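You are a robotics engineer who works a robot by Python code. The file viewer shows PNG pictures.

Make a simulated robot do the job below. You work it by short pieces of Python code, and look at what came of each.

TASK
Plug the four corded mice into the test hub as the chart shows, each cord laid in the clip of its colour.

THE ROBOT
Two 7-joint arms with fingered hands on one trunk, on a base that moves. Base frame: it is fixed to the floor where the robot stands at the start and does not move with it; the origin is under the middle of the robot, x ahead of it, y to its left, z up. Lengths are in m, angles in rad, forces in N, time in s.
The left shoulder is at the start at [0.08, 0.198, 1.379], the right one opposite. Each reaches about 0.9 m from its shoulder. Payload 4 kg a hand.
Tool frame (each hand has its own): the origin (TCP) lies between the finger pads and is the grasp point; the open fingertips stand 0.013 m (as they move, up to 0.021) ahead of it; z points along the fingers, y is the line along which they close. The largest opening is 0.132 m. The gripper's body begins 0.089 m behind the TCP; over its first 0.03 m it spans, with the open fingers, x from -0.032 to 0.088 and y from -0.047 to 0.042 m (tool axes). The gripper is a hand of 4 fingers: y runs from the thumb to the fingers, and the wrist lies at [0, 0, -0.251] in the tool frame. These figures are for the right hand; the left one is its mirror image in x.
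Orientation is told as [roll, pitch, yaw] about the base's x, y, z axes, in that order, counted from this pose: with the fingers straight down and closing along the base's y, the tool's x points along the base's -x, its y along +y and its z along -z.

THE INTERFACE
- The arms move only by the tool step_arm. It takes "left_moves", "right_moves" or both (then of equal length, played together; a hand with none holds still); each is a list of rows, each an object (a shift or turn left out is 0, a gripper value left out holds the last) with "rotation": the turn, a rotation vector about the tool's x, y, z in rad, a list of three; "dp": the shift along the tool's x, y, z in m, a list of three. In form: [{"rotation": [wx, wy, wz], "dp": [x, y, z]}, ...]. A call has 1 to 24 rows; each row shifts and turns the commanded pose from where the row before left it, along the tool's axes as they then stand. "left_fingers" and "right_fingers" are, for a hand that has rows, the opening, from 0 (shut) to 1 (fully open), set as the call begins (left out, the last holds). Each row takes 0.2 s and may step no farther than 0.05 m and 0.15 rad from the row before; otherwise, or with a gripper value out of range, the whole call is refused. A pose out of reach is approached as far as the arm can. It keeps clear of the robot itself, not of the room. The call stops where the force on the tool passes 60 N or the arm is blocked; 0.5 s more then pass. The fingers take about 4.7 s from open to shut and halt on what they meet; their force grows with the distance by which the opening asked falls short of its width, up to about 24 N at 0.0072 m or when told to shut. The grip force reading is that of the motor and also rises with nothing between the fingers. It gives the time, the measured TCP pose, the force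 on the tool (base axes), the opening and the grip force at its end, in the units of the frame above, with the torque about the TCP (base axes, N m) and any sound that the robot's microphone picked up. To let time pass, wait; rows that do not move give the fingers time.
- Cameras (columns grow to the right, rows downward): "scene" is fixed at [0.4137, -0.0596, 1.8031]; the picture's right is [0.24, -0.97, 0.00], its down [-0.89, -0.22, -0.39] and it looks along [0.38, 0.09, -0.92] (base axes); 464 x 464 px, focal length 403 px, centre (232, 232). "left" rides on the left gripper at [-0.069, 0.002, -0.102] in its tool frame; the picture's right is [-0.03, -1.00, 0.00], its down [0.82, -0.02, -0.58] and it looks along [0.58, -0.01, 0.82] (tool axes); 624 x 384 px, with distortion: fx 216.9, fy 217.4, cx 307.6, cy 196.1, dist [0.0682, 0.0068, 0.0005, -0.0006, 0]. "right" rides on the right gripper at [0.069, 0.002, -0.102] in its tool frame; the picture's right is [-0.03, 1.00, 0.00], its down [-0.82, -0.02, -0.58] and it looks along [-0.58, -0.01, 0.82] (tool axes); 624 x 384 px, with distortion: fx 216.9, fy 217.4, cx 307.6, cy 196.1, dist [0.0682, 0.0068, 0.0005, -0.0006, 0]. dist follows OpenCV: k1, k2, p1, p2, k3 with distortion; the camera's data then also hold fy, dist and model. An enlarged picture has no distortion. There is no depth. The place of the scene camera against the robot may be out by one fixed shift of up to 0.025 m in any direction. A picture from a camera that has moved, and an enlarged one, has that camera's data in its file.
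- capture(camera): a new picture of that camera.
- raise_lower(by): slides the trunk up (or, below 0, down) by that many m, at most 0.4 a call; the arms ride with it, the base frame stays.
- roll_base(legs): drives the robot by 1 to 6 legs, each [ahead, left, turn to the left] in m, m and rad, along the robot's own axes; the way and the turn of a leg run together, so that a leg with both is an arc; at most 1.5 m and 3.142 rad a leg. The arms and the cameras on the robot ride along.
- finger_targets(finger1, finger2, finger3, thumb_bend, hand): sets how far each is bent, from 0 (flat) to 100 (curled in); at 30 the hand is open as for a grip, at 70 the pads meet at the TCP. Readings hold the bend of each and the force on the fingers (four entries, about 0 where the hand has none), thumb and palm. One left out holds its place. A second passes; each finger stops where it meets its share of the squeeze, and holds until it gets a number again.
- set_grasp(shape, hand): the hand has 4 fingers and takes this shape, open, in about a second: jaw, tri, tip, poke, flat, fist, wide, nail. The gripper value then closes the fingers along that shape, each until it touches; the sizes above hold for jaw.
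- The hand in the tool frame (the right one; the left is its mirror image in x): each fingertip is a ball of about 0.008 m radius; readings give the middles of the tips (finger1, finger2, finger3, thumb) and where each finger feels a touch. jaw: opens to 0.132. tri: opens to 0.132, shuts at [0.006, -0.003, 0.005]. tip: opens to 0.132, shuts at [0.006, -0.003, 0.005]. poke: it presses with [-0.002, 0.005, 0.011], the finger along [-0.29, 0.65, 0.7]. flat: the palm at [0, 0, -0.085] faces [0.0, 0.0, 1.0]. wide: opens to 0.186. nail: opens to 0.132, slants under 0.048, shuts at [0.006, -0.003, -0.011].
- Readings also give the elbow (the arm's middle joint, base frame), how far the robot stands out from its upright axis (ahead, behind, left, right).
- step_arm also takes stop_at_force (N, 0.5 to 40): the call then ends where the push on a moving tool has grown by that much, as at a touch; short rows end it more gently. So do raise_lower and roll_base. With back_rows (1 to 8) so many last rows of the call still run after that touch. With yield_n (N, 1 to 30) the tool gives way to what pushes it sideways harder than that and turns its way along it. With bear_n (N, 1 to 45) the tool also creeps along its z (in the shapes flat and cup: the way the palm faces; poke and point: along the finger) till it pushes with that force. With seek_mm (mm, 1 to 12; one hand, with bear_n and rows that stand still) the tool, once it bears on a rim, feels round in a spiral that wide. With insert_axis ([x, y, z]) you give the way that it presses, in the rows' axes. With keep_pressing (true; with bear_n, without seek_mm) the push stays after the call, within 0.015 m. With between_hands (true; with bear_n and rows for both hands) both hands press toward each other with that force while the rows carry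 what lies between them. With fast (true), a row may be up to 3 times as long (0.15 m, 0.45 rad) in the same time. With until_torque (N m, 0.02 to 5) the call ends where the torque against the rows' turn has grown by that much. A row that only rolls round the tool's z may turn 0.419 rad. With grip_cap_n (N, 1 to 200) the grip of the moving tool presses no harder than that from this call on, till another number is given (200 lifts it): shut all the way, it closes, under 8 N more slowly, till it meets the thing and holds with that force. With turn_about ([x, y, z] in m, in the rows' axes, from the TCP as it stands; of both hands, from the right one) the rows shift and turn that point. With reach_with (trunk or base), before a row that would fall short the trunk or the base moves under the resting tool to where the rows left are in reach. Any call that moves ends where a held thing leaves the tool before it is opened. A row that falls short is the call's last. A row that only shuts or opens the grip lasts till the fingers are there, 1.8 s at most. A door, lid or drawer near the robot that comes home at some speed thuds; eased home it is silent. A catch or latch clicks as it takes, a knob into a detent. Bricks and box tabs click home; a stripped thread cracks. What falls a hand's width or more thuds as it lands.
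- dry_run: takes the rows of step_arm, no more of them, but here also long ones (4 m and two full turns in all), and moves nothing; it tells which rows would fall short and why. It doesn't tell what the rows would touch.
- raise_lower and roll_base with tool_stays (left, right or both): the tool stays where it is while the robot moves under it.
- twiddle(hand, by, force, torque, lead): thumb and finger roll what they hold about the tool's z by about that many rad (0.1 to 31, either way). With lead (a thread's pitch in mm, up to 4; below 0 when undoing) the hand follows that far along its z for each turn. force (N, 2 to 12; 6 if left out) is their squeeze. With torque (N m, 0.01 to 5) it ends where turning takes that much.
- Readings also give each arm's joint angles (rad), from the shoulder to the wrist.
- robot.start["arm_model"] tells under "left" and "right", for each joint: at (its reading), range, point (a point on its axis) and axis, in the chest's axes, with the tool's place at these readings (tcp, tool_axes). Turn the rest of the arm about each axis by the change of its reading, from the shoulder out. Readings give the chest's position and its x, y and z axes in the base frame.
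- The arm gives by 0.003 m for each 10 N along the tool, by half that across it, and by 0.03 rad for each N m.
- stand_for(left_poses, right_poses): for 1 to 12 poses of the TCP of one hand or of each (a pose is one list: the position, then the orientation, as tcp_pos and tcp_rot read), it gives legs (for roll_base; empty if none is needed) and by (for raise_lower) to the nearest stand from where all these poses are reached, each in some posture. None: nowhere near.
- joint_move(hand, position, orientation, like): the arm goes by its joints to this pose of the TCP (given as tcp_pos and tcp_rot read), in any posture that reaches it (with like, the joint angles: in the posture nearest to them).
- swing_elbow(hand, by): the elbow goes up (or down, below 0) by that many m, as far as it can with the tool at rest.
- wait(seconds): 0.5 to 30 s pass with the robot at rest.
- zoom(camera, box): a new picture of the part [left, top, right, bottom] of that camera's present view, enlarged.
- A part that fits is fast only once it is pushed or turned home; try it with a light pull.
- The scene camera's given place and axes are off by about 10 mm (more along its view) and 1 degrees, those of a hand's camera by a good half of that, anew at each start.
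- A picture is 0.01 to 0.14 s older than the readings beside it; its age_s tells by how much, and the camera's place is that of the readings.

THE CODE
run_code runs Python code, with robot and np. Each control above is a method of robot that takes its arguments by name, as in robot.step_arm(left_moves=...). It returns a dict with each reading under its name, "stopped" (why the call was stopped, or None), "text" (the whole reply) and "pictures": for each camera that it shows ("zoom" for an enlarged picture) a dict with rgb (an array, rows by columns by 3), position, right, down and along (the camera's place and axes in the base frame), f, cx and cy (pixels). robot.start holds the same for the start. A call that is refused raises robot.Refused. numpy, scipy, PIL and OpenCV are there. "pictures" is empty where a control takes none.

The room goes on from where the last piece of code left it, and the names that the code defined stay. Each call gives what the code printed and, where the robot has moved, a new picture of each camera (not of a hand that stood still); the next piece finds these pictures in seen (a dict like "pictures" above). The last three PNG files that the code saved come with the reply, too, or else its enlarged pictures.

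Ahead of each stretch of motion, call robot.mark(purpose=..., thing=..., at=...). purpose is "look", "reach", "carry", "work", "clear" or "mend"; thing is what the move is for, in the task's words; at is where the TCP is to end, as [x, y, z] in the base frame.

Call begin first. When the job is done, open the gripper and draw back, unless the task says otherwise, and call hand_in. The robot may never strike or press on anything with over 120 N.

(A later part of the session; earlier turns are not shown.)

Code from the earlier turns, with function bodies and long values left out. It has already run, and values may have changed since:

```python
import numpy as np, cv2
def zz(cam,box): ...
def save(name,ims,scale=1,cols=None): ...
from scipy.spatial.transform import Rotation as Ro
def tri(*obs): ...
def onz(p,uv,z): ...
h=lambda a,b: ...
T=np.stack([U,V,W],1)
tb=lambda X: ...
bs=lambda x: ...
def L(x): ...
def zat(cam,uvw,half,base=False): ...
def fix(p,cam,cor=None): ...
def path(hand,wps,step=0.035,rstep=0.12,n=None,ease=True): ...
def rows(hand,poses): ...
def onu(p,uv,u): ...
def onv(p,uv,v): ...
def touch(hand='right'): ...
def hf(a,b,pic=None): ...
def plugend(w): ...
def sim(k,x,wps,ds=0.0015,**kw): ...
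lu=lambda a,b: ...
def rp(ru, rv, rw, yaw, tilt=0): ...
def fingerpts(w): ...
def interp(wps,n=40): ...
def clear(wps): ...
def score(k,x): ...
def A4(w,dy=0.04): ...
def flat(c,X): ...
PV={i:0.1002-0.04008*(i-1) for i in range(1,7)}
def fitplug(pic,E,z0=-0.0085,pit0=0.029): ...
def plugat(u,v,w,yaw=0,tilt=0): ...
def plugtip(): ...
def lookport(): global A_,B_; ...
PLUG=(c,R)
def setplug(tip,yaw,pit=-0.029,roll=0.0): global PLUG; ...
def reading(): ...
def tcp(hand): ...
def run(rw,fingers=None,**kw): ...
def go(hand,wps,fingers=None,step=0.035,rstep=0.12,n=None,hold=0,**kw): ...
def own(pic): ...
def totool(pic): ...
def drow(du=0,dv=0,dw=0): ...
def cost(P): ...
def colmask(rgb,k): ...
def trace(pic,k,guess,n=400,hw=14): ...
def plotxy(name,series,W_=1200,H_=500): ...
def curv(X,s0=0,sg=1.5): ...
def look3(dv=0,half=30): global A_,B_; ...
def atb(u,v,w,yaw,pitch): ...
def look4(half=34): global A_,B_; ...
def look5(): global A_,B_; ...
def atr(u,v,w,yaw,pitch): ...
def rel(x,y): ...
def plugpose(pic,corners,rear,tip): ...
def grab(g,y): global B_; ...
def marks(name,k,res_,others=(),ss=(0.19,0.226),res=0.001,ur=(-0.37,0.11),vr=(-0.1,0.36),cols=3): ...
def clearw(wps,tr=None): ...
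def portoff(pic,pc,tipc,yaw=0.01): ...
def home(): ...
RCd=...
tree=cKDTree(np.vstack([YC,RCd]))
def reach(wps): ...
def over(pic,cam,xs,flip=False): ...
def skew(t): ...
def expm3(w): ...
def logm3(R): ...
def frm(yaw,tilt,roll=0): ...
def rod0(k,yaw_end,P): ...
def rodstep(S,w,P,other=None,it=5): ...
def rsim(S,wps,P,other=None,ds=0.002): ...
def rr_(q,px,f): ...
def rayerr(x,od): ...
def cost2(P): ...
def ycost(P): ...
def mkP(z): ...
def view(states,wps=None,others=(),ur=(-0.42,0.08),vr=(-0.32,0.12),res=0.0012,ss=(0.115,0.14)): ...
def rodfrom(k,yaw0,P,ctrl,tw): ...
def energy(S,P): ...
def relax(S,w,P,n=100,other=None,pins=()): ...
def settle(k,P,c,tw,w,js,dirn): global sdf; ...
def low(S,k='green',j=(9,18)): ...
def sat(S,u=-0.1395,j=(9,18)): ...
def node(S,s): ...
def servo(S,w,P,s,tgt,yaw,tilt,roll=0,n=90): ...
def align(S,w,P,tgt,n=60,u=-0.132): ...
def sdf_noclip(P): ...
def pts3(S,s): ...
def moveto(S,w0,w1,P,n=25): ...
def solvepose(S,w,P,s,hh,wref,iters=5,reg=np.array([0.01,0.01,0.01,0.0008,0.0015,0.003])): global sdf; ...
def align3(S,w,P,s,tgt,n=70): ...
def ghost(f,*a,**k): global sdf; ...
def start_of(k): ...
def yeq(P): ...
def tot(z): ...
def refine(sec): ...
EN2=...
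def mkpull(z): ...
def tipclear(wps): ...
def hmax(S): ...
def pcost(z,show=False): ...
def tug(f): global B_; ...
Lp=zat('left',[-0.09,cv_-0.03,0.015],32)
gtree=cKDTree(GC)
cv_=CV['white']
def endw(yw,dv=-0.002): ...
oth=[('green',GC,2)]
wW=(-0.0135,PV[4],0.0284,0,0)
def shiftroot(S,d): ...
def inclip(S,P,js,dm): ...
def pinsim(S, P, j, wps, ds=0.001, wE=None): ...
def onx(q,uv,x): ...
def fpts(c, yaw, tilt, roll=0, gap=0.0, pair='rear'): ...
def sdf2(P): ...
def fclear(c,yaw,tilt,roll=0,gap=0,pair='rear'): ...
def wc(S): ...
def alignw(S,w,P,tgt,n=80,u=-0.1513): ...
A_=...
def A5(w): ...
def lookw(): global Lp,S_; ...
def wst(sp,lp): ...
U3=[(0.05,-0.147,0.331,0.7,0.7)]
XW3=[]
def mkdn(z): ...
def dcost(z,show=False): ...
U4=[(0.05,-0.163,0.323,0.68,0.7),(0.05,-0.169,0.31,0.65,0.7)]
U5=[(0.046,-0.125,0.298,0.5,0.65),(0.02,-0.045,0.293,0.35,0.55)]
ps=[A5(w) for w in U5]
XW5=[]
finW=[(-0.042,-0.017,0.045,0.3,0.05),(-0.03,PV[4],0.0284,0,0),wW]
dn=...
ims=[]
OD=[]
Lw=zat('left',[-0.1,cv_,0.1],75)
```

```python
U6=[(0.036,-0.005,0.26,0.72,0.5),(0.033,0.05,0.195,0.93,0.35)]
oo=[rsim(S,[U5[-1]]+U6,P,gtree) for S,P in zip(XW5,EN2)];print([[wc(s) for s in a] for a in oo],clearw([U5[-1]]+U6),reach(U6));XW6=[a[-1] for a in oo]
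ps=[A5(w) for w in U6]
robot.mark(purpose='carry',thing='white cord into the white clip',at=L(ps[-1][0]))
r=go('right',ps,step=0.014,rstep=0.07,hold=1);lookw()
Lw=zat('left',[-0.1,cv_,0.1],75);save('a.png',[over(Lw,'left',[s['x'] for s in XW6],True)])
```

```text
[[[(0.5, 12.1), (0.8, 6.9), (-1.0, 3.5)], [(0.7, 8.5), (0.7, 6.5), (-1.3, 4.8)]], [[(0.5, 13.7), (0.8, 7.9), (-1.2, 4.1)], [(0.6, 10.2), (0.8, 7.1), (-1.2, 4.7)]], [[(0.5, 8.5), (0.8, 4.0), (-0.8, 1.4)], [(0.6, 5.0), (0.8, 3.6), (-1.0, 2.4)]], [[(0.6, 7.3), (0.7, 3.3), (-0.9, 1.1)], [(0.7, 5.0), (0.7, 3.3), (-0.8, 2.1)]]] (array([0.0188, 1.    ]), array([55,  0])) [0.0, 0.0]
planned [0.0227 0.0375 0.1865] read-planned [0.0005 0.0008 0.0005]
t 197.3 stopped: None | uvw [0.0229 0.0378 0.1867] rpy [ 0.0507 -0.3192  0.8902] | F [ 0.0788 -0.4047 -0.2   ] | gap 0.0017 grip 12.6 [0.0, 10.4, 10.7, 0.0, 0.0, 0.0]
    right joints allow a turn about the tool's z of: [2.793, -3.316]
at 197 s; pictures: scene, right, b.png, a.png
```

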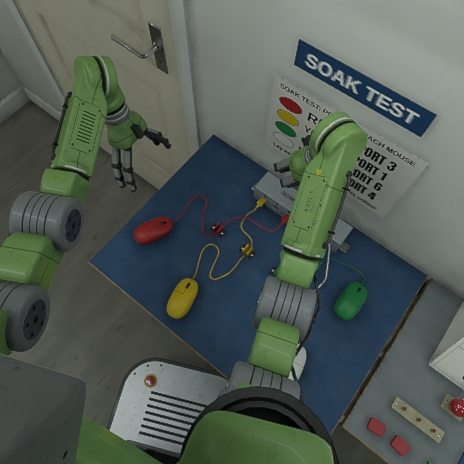

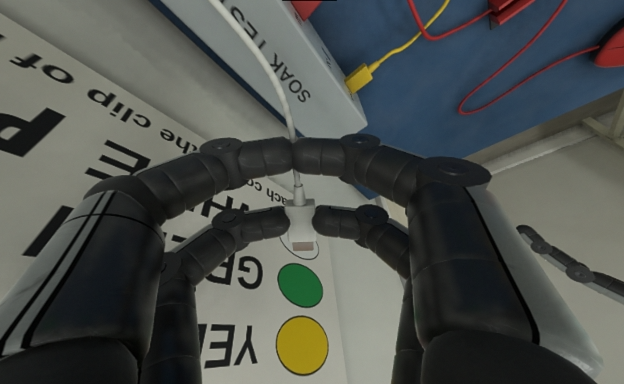

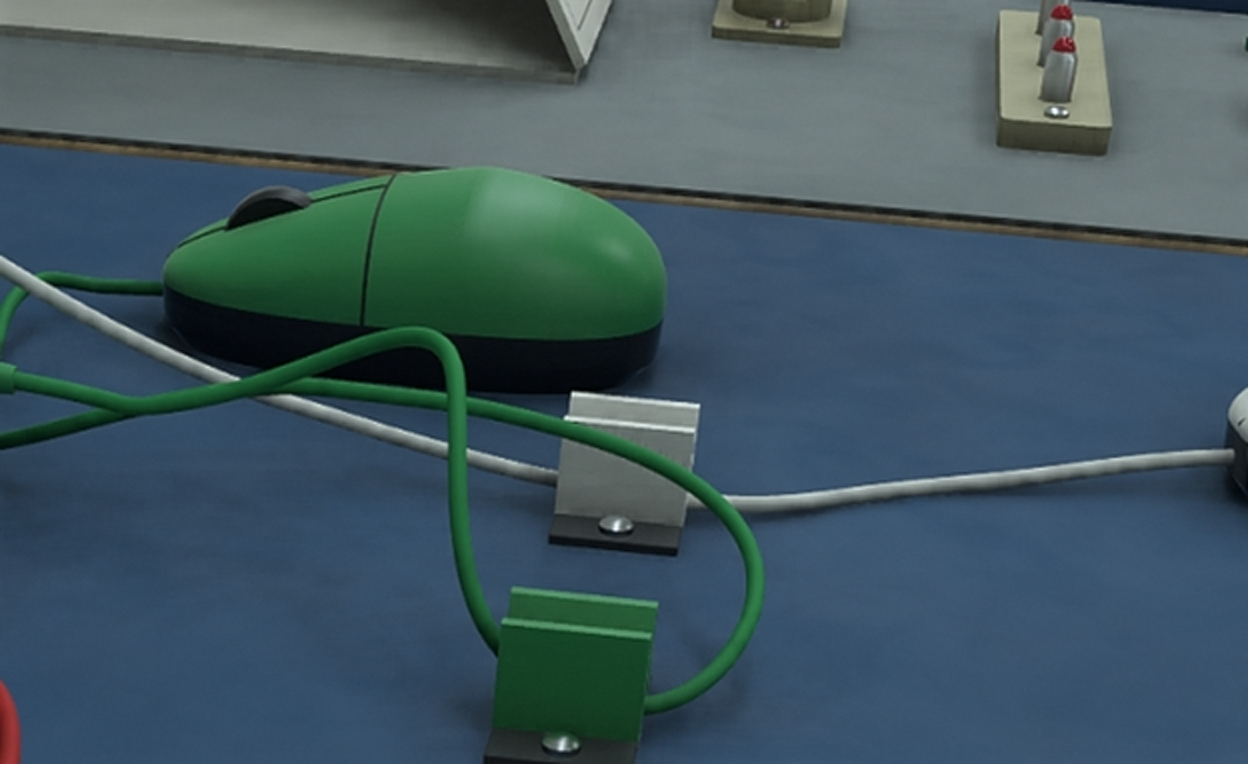

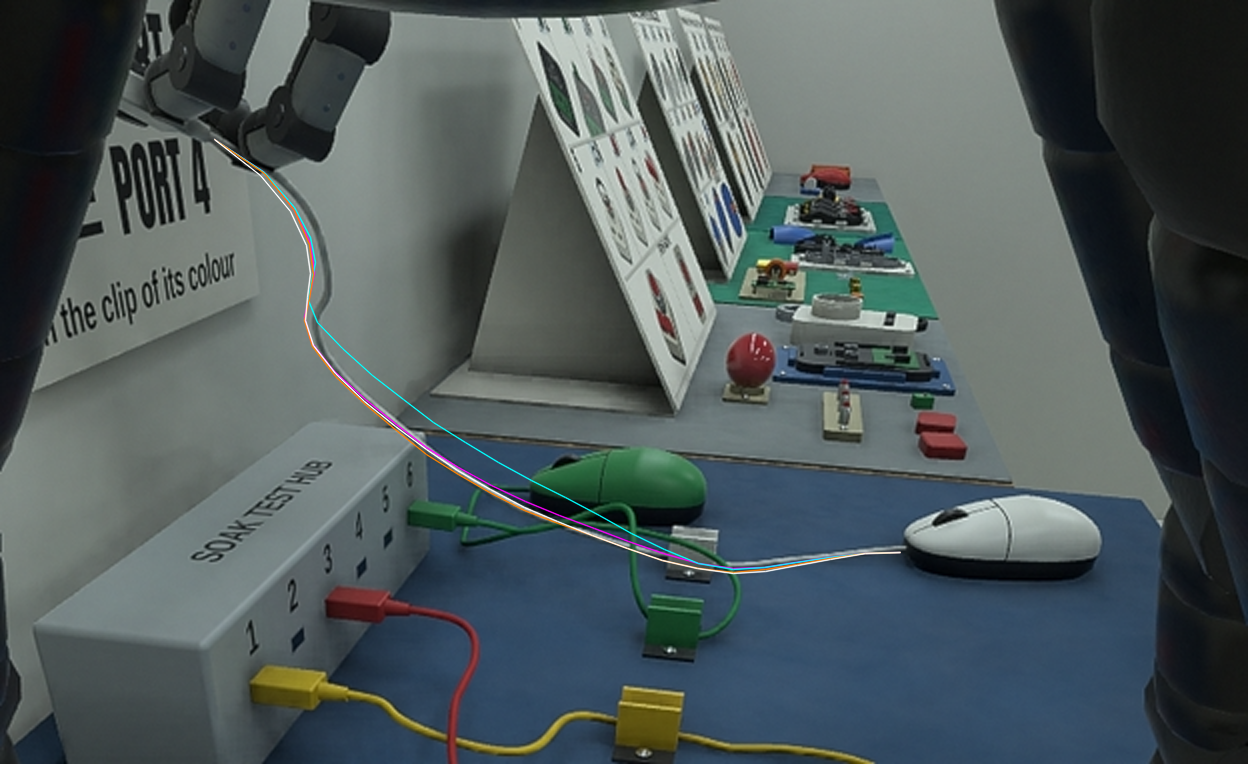

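```python
finW=[(-0.04,-0.021,0.042,0.25,0.05),(-0.03,PV[4],0.0284,0,0),wW]
dn=[[(0.0,0.015,0.14,0.95,0.25),(-0.04,-0.015,0.08,0.75,0.15)],
[(-0.01,0.01,0.15,1.1,0.25),(-0.055,-0.025,0.085,0.95,0.15),(-0.055,-0.03,0.055,0.65,0.1)],
[(0.0,-0.01,0.14,1.0,0.25),(-0.045,-0.05,0.08,0.9,0.15),(-0.05,-0.04,0.055,0.6,0.1)],
[(-0.02,0.02,0.15,1.2,0.25),(-0.075,-0.01,0.09,1.1,0.15),(-0.07,-0.02,0.06,0.7,0.1)]]
ims=[];OD=[]
for c in dn:
    oo=[rsim(S,[U6[-1]]+c+finW,P,gtree) for S,P in zip(XW6,EN2)];OD.append(oo)
    print([wc(a[-1]) for a in oo])
    for i in(1,-3,-1): ims.append(view([a[i] for a in oo],None,oth+[('red',RCd,2)],ur=(-0.2,0.08),vr=(-0.28,0.06),res=0.001,ss=(0.2,0.35)))
    print(reach(c),clearw([U6[-1]]+c+finW[:-2],tree),clearw([U6[-1]]+c+finW,gtree))
save('c.png',ims,cols=3)
B_=zz('right',[250,195,354,259]); save('b.png',[B_],scale=2)
```

```text
[[(-1.1, 6.8), (0.8, 6.5), (0.0, 5.9)], [(-1.1, 1.4), (0.7, 1.0), (-0.3, 0.9)], [(-1.0, 1.3), (0.8, 1.3), (-0.1, 1.3)], [(-0.9, 1.2), (0.7, 1.3), (0.0, 1.3)]]
[0.0, 0.0] (array([0.0154, 0.0134]), array([59, 59])) (array([-0.012 ,  0.0282]), array([59, 52]))
[[(-1.1, 6.7), (0.8, 6.4), (0.0, 5.9)], [(-1.1, 1.3), (0.8, 1.1), (-0.2, 1.1)], [(-1.0, 1.4), (0.8, 1.4), (-0.1, 1.4)], [(-0.8, 1.3), (0.7, 1.4), (0.0, 1.4)]]
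[0.0, 0.0, 0.0] (array([0.0154, 0.0134]), array([59, 59])) (array([-0.012 ,  0.0209]), array([59, 45]))
[[(-1.1, 6.4), (0.8, 6.4), (0.0, 6.0)], [(-1.1, 1.3), (0.8, 1.2), (-0.2, 1.2)], [(-1.0, 1.4), (0.8, 1.4), (-0.1, 1.4)], [(-0.9, 1.3), (0.7, 1.5), (0.0, 1.5)]]
[0.0, 0.0, 0.0] (array([0.0154, 0.0134]), array([59, 59])) (array([-0.012 ,  0.0186]), array([59, 45]))
[[(-1.0, 7.2), (0.8, 6.4), (-0.0, 5.5)], [(-1.0, 1.9), (0.7, 1.1), (-0.3, 0.8)], [(-1.0, 1.3), (0.8, 1.4), (-0.1, 1.3)], [(-0.9, 1.1), (0.7, 1.2), (0.0, 1.3)]]
[0.0, 0.0, 0.0] (array([0.0154, 0.0134]), array([59, 59])) (array([-0.012 ,  0.0179]), array([59, 44]))
at 197 s; pictures: c.png, b.png
```

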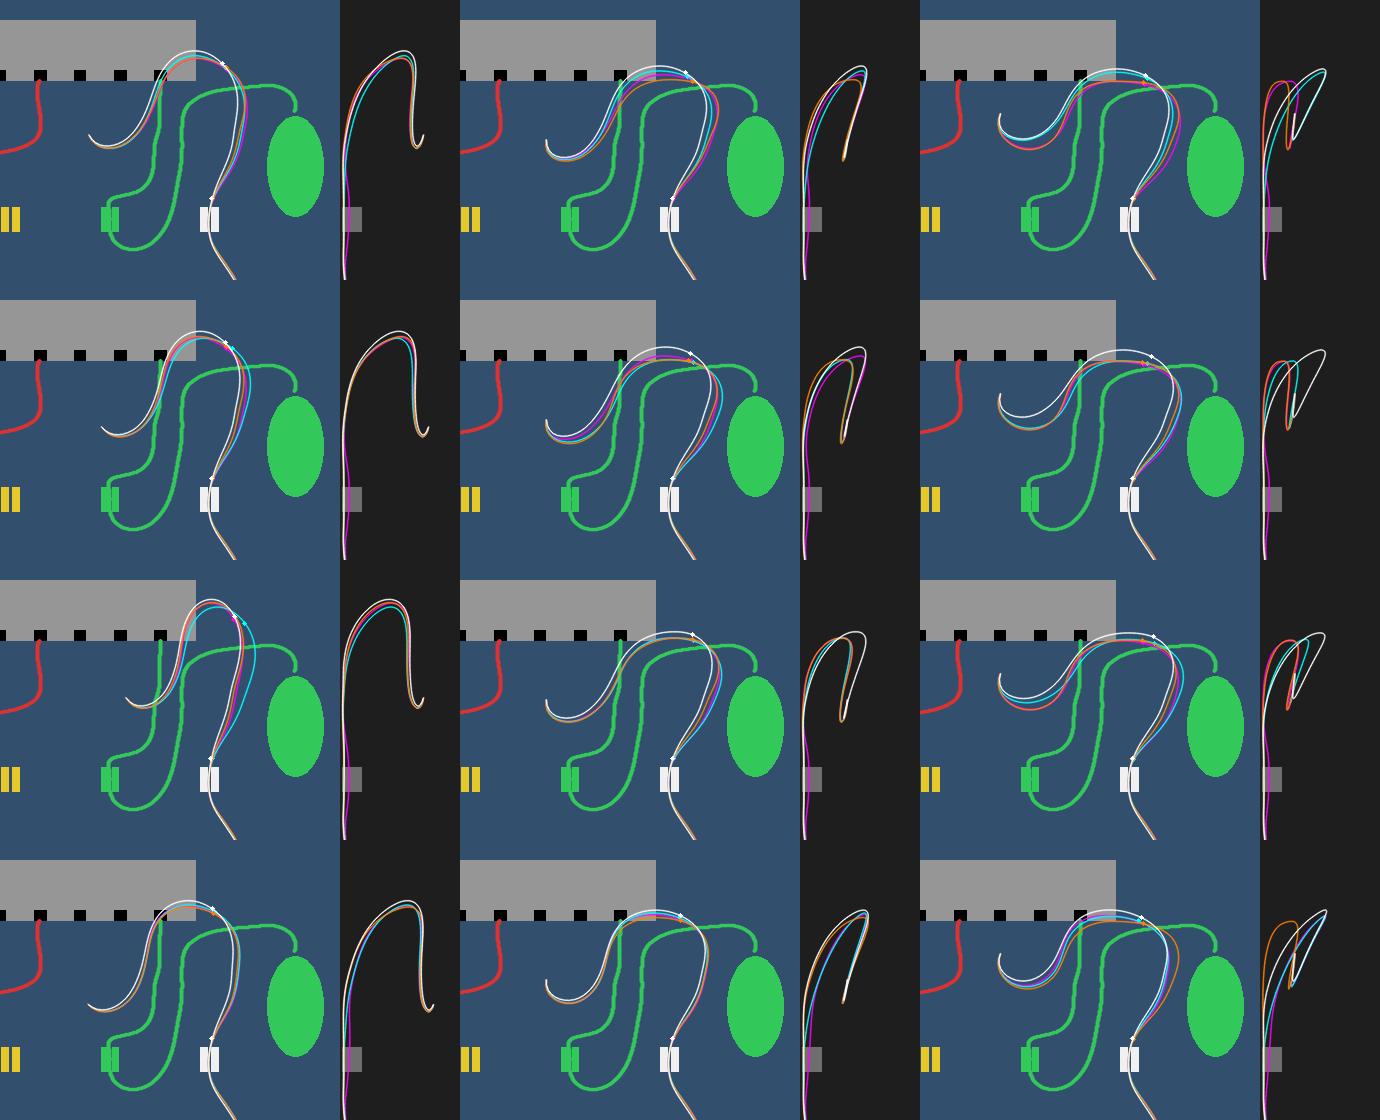

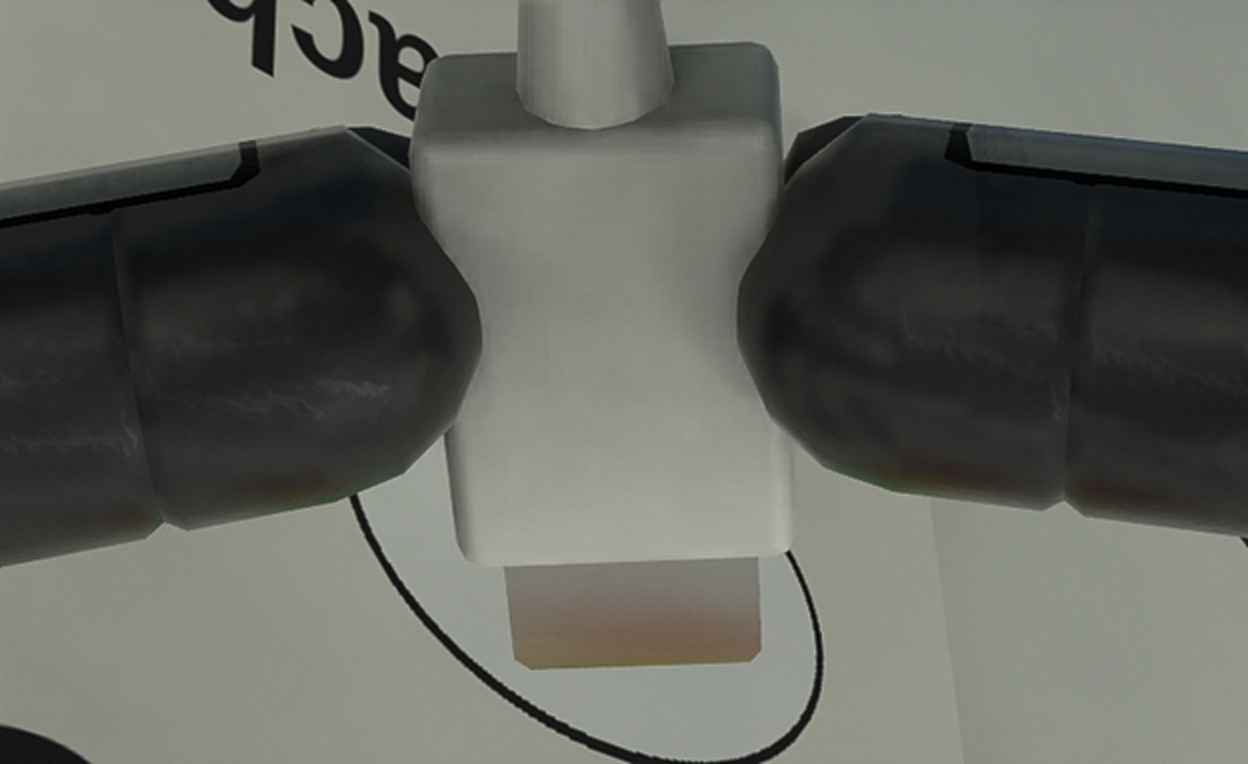

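```python
Eg={'L':[(416,135),(421,185),(455,445),(460,490)],'R':[(792,125),(794,175),(804,445),(805,480)],'F':[(490,528),(640,523),(780,518)],'B':[(450,16),(510,14),(700,7),(760,4)],'mL':[(511,540),(518,610)],'mR':[(766,530),(769,605)]}
Ew={'L':[(410,165),(415,200),(447,470),(455,535)],'R':[(781,150),(783,185),(792,460),(793,520)],'F':[(485,567),(630,562),(775,556)],'B':[(450,56),(505,53),(690,44),(750,42)],'mL':[(506,580),(513,650)],'mR':[(759,570),(761,640)]}
fitplug(B_,Eg);fitplug(B_,Ew)
t_=np.mean([onz(totool(B_),h(*uv),-0.0105) for uv in [(529,670),(751,661)]],0);print(t_)
```

```text
plug in hand [-0.0187  0.0006 -0.0091  0.003  -0.0572  0.0123] res 1.1 tip [-0.0407  0.0009 -0.0103]
plug in hand [-0.0211  0.0001 -0.0089 -0.0017 -0.1008  0.0143] res 1.8 tip [-0.043   0.0004 -0.0111]
[-0.0437  0.0003 -0.0105]
at 197 s; pictures: none, as the robot has not moved
```

```python
setplug(t_+[0,0,0.0014],0.014,-0.04)
def plugat2(u,v,w,roll=0,yaw=0,tilt=0):
    c,Rp=PLUG;R=T@Ro.from_euler('xyz',[roll,-tilt,yaw]).as_matrix()@Rp.T;return (bs([u,v,w])-R@(c+Rp@[0.022,0,0]),R)
U7=dn[1]+[(-0.043,-0.022,0.04,0.25,0.05)]
ps=[A5(w) for w in U7]+[plugat2(-0.0065,PV[4],0.0328,0.085)]
robot.mark(purpose='carry',thing='white plug to port 4',at=L(ps[-1][0]))
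r=go('right',ps,step=0.013,rstep=0.075,n=23,hold=1,fingers=0,grip_cap_n=16);print(plugtip())
def lookp():
    global B_,Lp,A_
    B_=zz('right',[250,195,354,259]);A_=zz('right',[260,170,440,281]);Lp=zat('left',[-0.03,0.0,0.038],18);save('a.png',[B_],scale=2);save('b.png',[Lp['rgb'][::-1,::-1]],scale=2);save('c.png',[A_],scale=2)
lookp()
```

```text
planned [-0.0505 -0.0191  0.0255] read-planned [-0.0006  0.0013 -0.0014]
t 202.4 stopped: None | uvw [-0.0507 -0.0187  0.0251] rpy [ 0.0842  0.041  -0.0109] | F [-0.2718 -0.127   0.2   ] | gap 0.0012 grip 16.1 [0.1, 12.9, 13.3, 0.1, 0.1, 0.0]
    right joints allow a turn about the tool's z of: [1.92, -4.189]
(array([-0.0067, -0.0197,  0.0324]), array([ 0.0847, -0.    , -0.0004]))
at 202 s; pictures: scene, right, a.png, b.png, c.png
```

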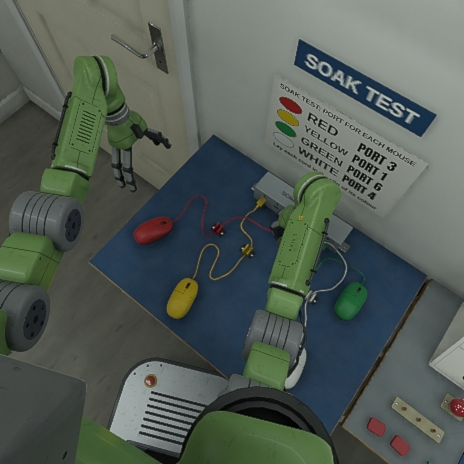

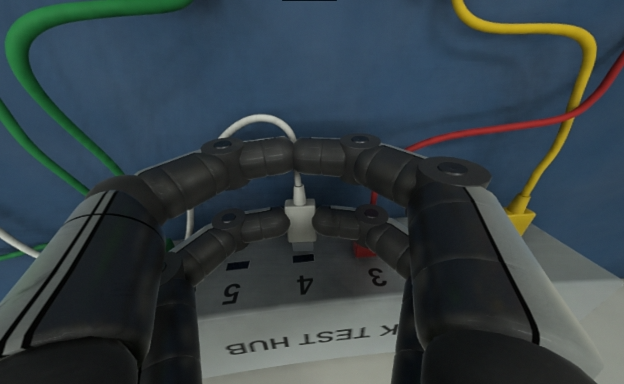

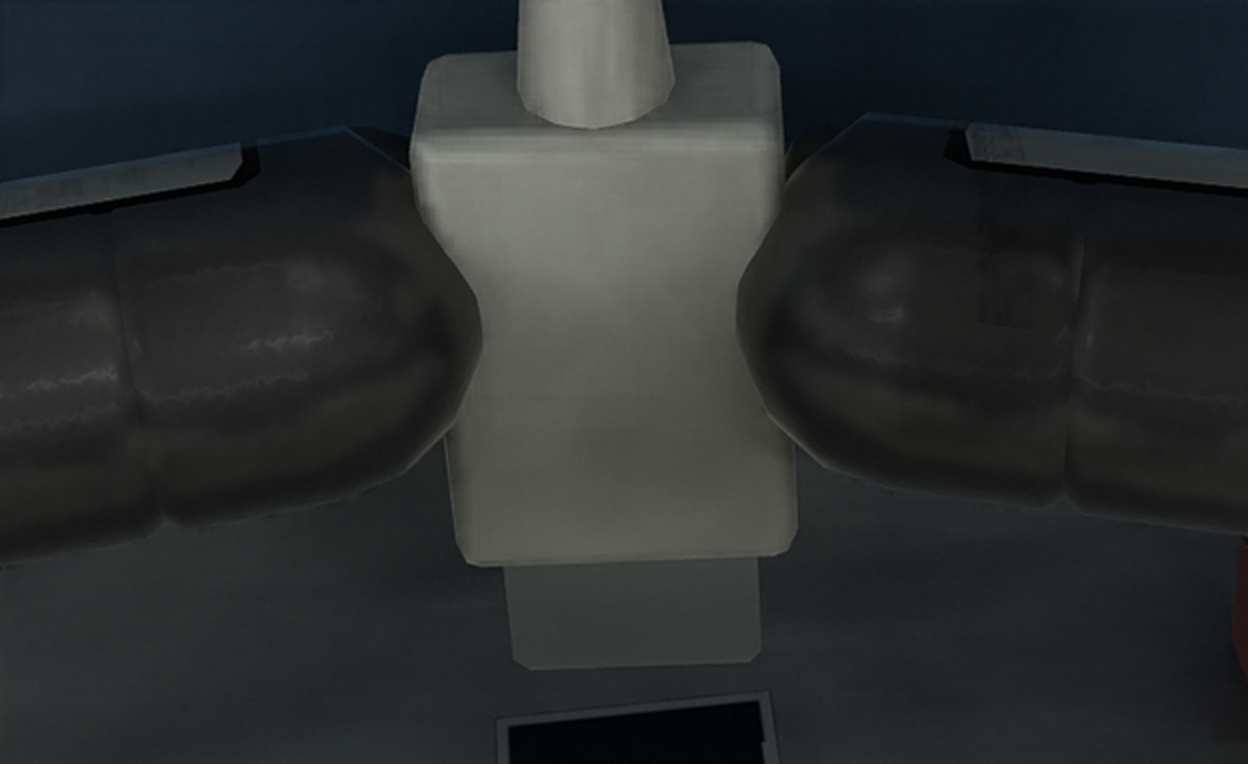

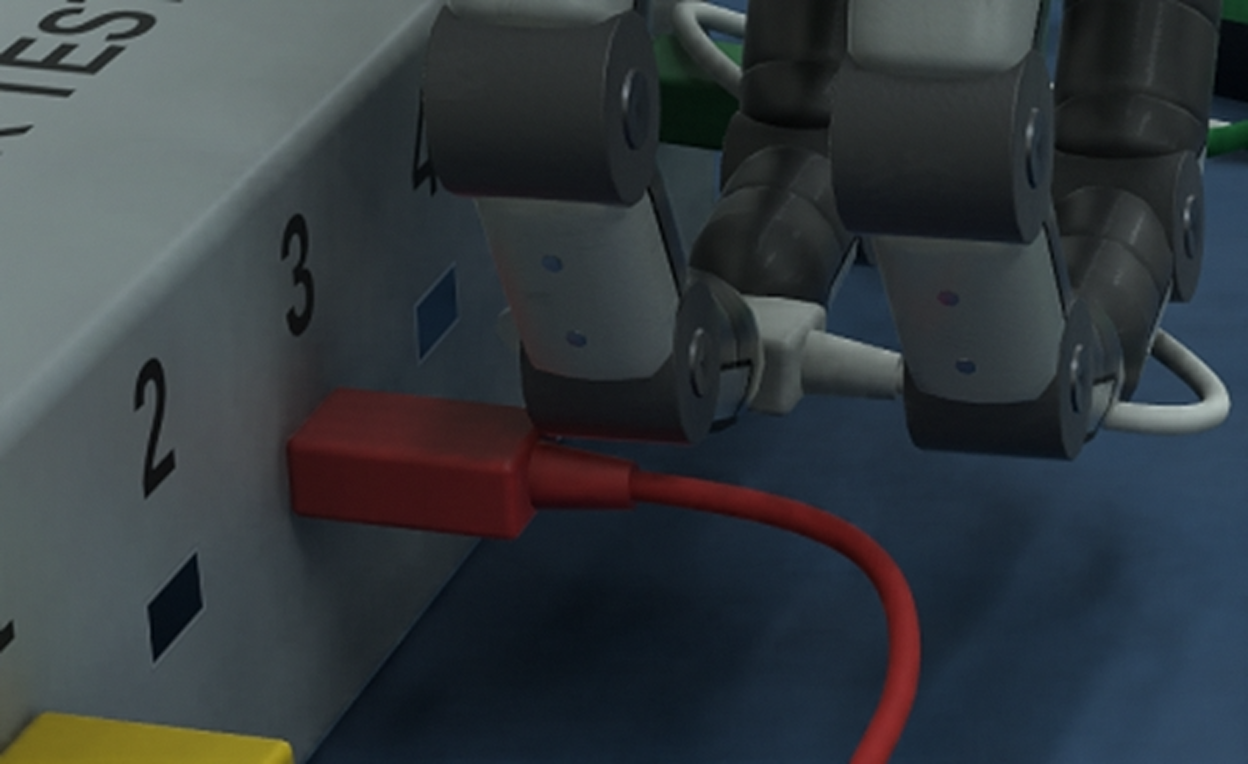

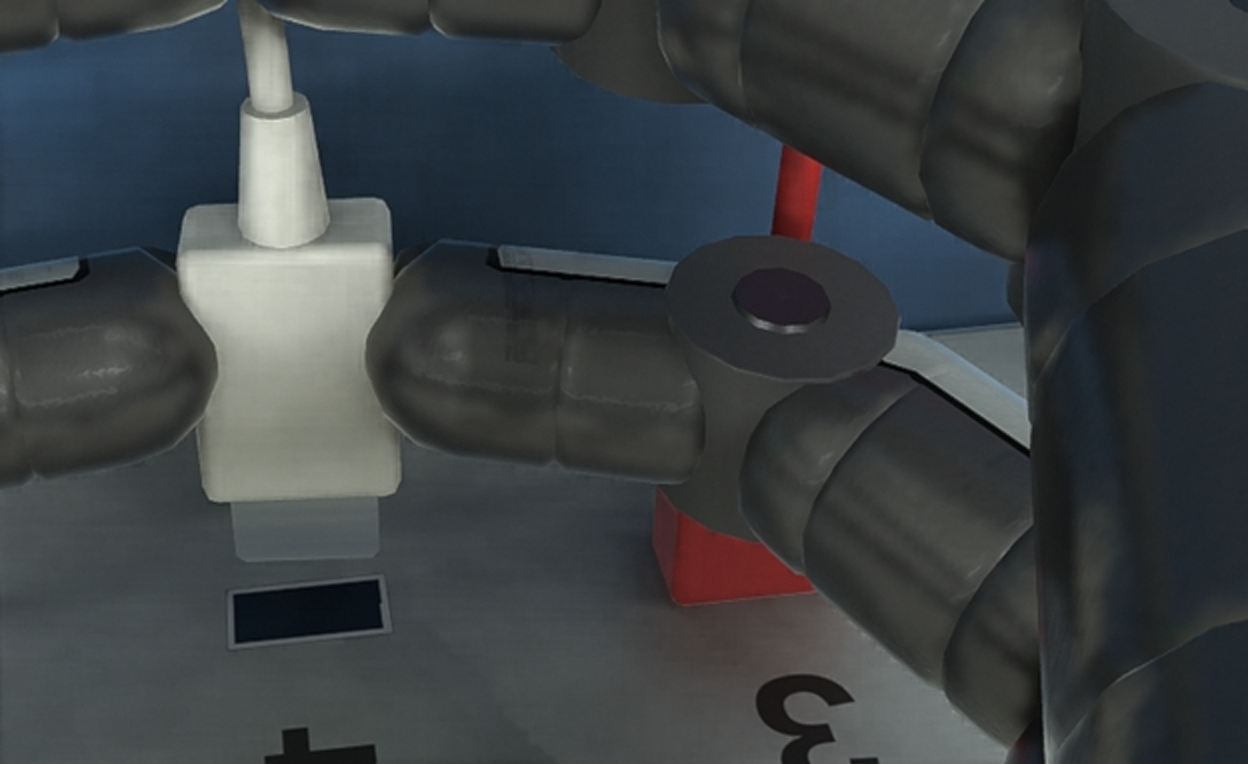

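```python
ql=fix(Lp,'left');p,R=tcp('right');kn=tb(p+R@[-0.018,0.0347,-0.019]);print('knuckle model',kn)
print('disc centre',tb(tri((ql,hf(699,362)),(own(A_),h(782,297)))[0]),tri((ql,hf(699,362)),(own(A_),h(782,297)))[1])
print('knuckle bottom',onv(ql,hf(545,434),kn[1]-0.002),onv(ql,hf(690,443),kn[1]-0.002),'top',onv(ql,hf(700,279),kn[1]+0.002))
print('red far top',onv(ql,hf(345,389),0.0127),onv(ql,hf(520,406),0.0127),'near bottom',onv(ql,hf(305,517),0.0273),onv(ql,hf(505,539),0.0273),'cord',onv(ql,hf(635,485),0.02))
print('port4',onu(ql,hf(436,311),0.0005),onv(ql,hf(436,311),PV[4]),'port2',onv(ql,hf(175,606),PV[2]),'white relief end',onv(ql,hf(897,374),-0.0197),'root',onv(ql,hf(812,363),-0.0197))
Lt=zat('left',[-0.008,-0.02,0.0324],7);B2=zz('right',[268,218,338,261]);save('a.png',[Lt['rgb'][::-1,::-1]],scale=2)
B2=zz('right',[255,210,359,274]);save('b.png',[B2],scale=2)
Lq=zat('left',[-0.09,-0.11,0.02],30);save('c.png',[Lq['rgb'][::-1,::-1]],scale=2)
```

```text
knuckle model [-0.0314  0.0141  0.0462]
disc centre [-0.0395  0.0149  0.0449] [np.float64(0.00030792551406168923), np.float64(0.00030792551406162987)]
knuckle bottom [-0.0217  0.0121  0.0345] [-0.0371  0.0121  0.0353] top [-0.04    0.0161  0.054 ]
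red far top [-0.0007  0.0127  0.0372] [-0.0194  0.0127  0.0375] near bottom [-0.0008  0.0273  0.0293] [-0.0219  0.0273  0.0294] cord [-0.0336  0.02    0.0336]
port4 [ 0.0005 -0.0199  0.0336] [ 0.0005 -0.02    0.0336] port2 [0.0003 0.0601 0.0334] white relief end [-0.0512 -0.0197  0.0324] root [-0.0417 -0.0197  0.0326]
at 202 s; pictures: a.png, b.png, c.png
```

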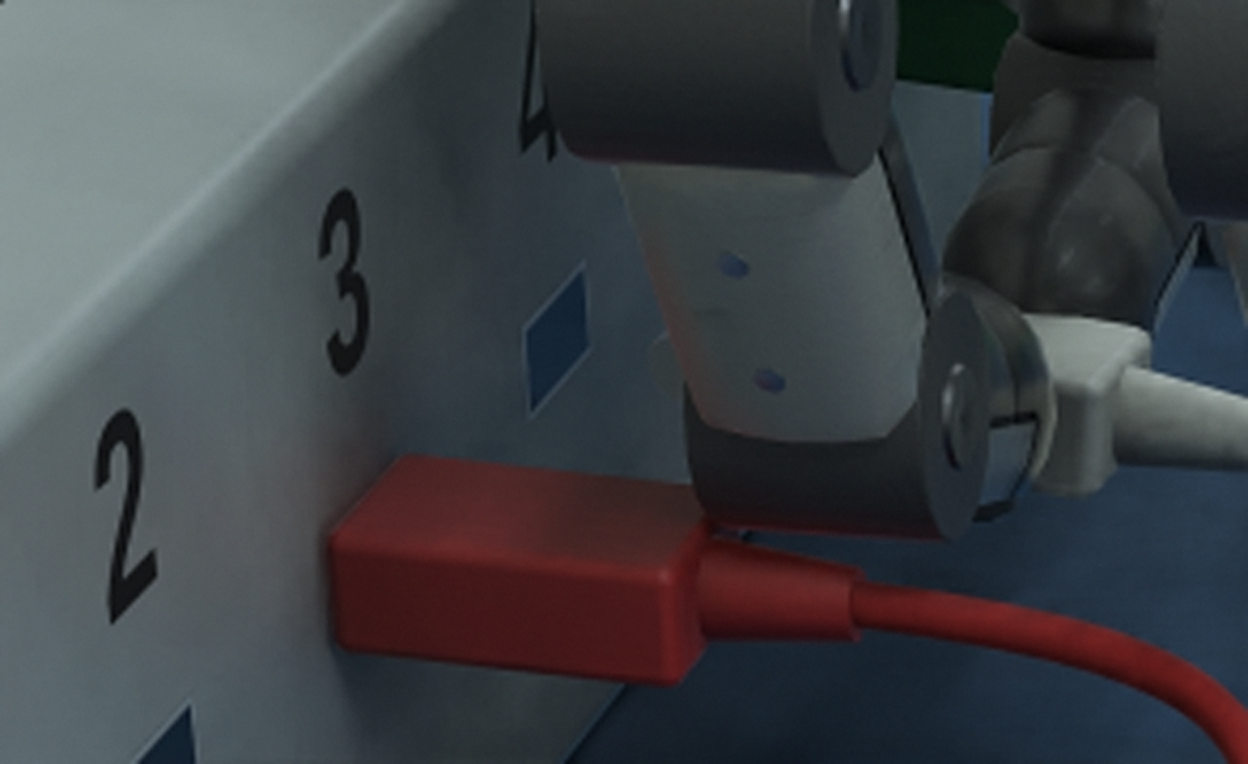

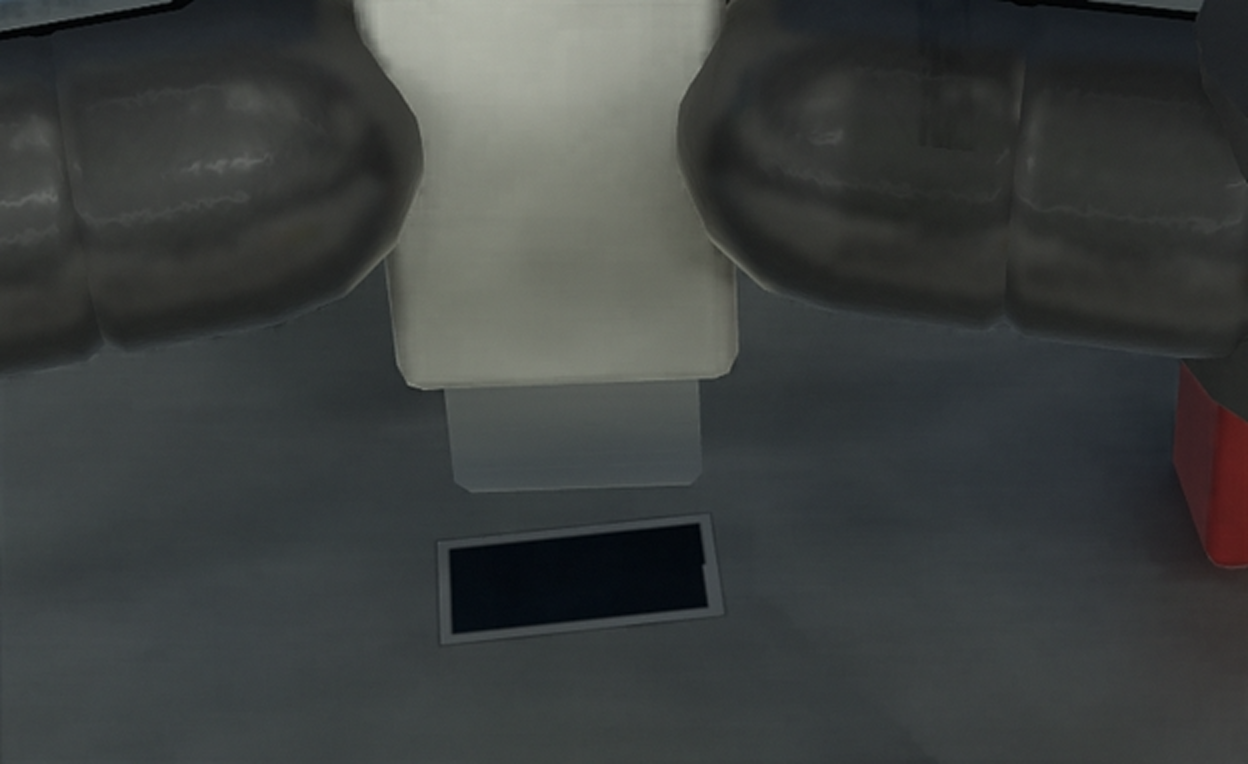

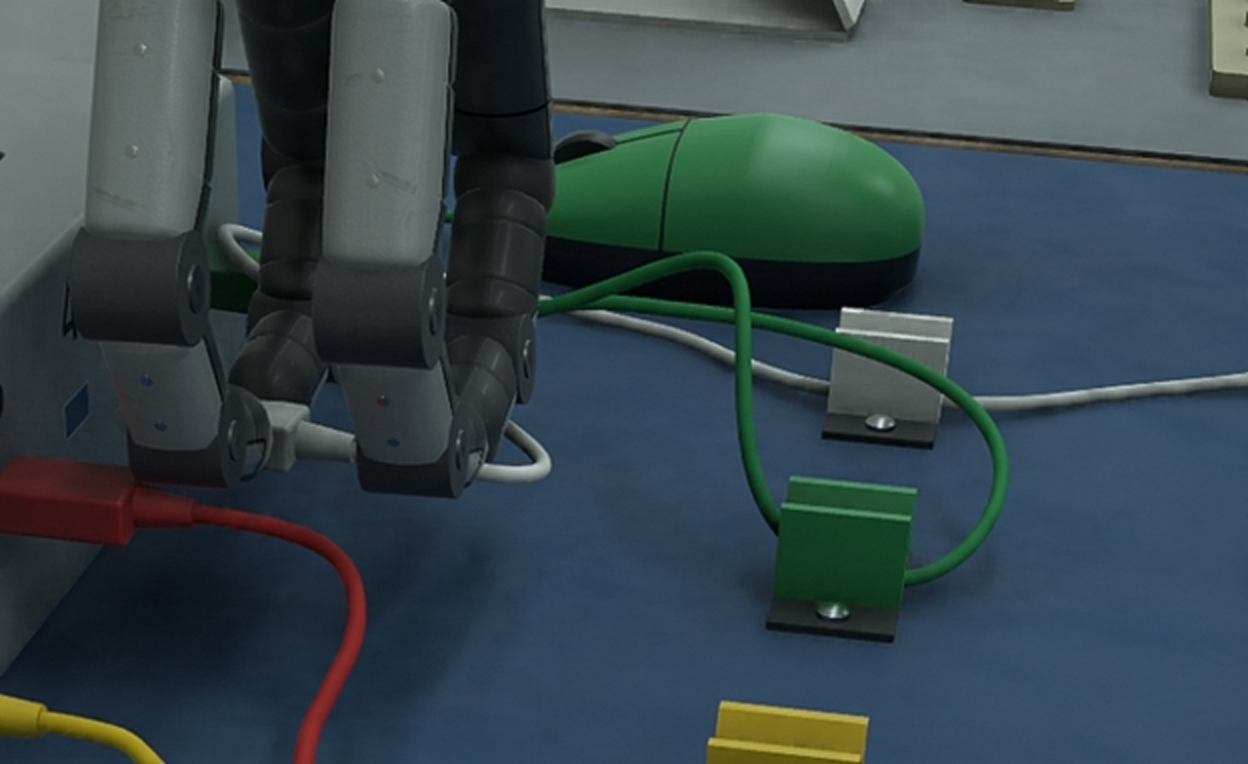

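```python
qt_=fix(Lt,'left');print('port',onv(qt_,hf(557,338),PV[4]),'tip near corner',onv(qt_,hf(653,348),-0.0197+0.0055),onv(qt_,hf(655,383),-0.0197+0.0055))
q=own(B2);pc=np.array([onu(q,h(*uv),0.0005) for uv in [(449,549),(699,523),(708,607),(452,633)]]);print(pc,pc.mean(0))
t_=np.mean([onz(totool(B2),h(*uv),-0.0105) for uv in [(469,492),(692,485)]],0);setplug(t_+[0,0,0.0014],0.014,-0.04);print(plugtip())
X,e=tri((q,h(695,484)),(qt_,hf(653,348)));print('tip top-left corner',tb(X),e)
X,e=tri((q,h(708,607)),(qt_,hf(525,323)));print('port top-left corner',tb(X),e)
X,e=tri((q,h(699,523)),(qt_,hf(530,414)));print('port bottom-left corner',tb(X),e)
im=Lt['rgb'][::-1,::-1].astype(float)[120:230,250:370];im=(im-im.min((0,1)))/(im.max((0,1))-im.min((0,1)));save('a.png',[np.clip((im-0.3)*1.8,0,1)*255],scale=8)
```

```text
port [ 0.0003 -0.02    0.0335] tip near corner [-0.0088 -0.0142  0.0359] [-0.0087 -0.0142  0.0334]
[[ 0.0005 -0.027   0.0305]
 [ 0.0005 -0.0137  0.0304]
 [ 0.0005 -0.0138  0.0361]
 [ 0.0005 -0.027   0.036 ]] [ 0.0005 -0.0204  0.0333]
(array([-0.0067, -0.0197,  0.0324]), array([ 0.0847, -0.    , -0.0004]))
tip top-left corner [-0.0087 -0.0141  0.036 ] [np.float64(0.00013568306131457199), np.float64(0.00013568306131485044)]
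port top-left corner [ 0.0003 -0.0138  0.0366] [np.float64(0.00024062350578008153), np.float64(0.00024062350578002816)]
port bottom-left corner [ 0.0005 -0.0137  0.0304] [np.float64(5.6018662401919636e-05), np.float64(5.601866240200782e-05)]
at 202 s; pictures: a.png
```

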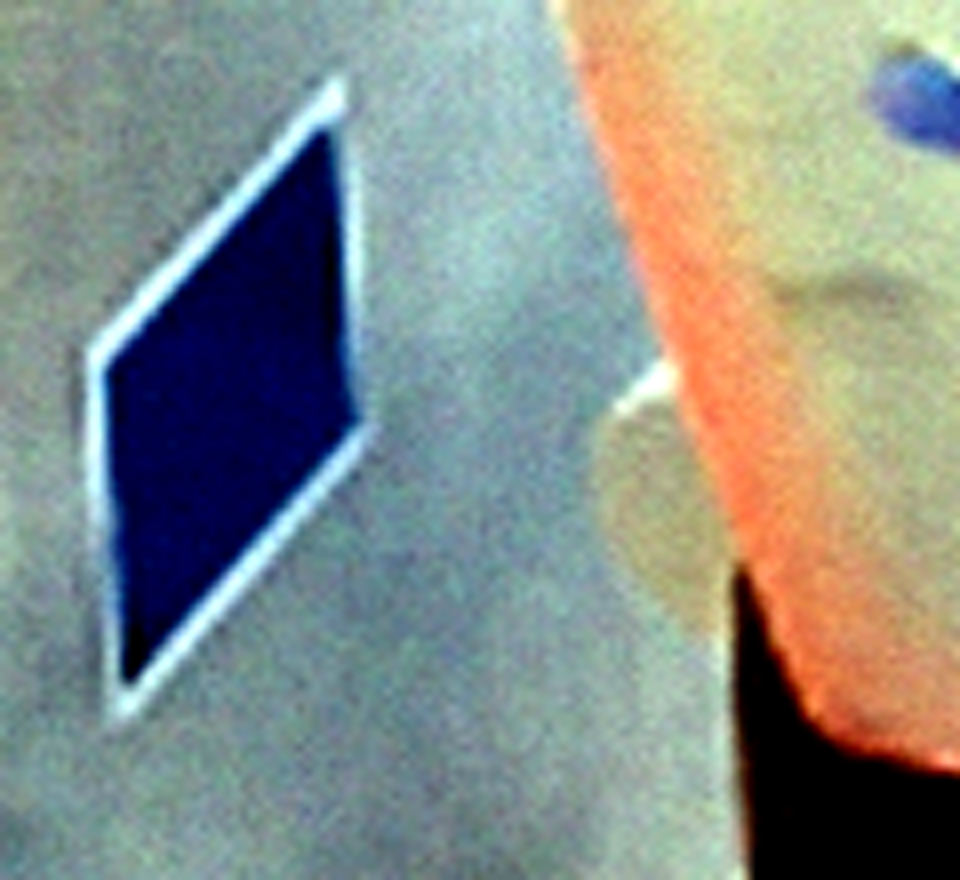

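```python
p,R=tcp('right');tt=R.T@(bs([-0.0086,-0.0196,0.0341])-p);print(tt);setplug(tt,0.014,-0.076)
robot.mark(purpose='work',thing='white plug into port 4',at=L(plugat2(0.010,-0.0204,0.0335,0.095,tilt=-0.015)[0]))
rw_=rows('right',path('right',[plugat2(-0.0025,-0.0204,0.0335,0.095,tilt=-0.015)],n=3,ease=False)+[plugat2(u_,-0.0204,0.0335,0.095,tilt=-0.015) for u_ in np.arange(-0.0013,0.0062,0.0012)])
r=run(rw_,stop_at_force=4);print(plugtip());touch()
lookp();B2=zz('right',[255,210,359,274]);save('a.png',[B2],scale=2)
```

```text
[-0.0417  0.0005 -0.0107]
planned [-0.0366 -0.0196  0.0266] read-planned [-0.0035  0.0013 -0.0003]
t 204.9 stopped: stopped in row 10 (right hand): the force on the tool changed by as much as was asked; the commanded pose now lies on the row's line, as far along as the tool got | uvw [-0.0401 -0.0183  0.0263] rpy [ 0.0918  0.0875 -0.0094] | F [-0.9306  0.3377 -0.3   ] | gap 0.0011 grip 16.0 [0.0, 13.9, 13.4, 0.1, 0.0, 0.0]
    right joints allow a turn about the tool's z of: [1.92, -4.189]
    stopped in row 10 (right hand): the force on the tool changed by as much as was asked; the commanded pose now lies on the row's line, as far along as the tool got
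(array([ 0.0024, -0.0192,  0.0334]), array([ 0.0927,  0.0105, -0.0024]))
tips [[0.0175, 0.0038, -0.0096], [-0.0183, 0.0135, -0.0118], [-0.0182, -0.0136, -0.011], [0.0191, -0.0075, -0.0102]] 
 ['right_touch: [-, [-0.02, 0.0084, -0.0094], [-0.0165, -0.0084, -0.0087], -]']
at 205 s; pictures: scene, right, b.png, c.png, a.png
```

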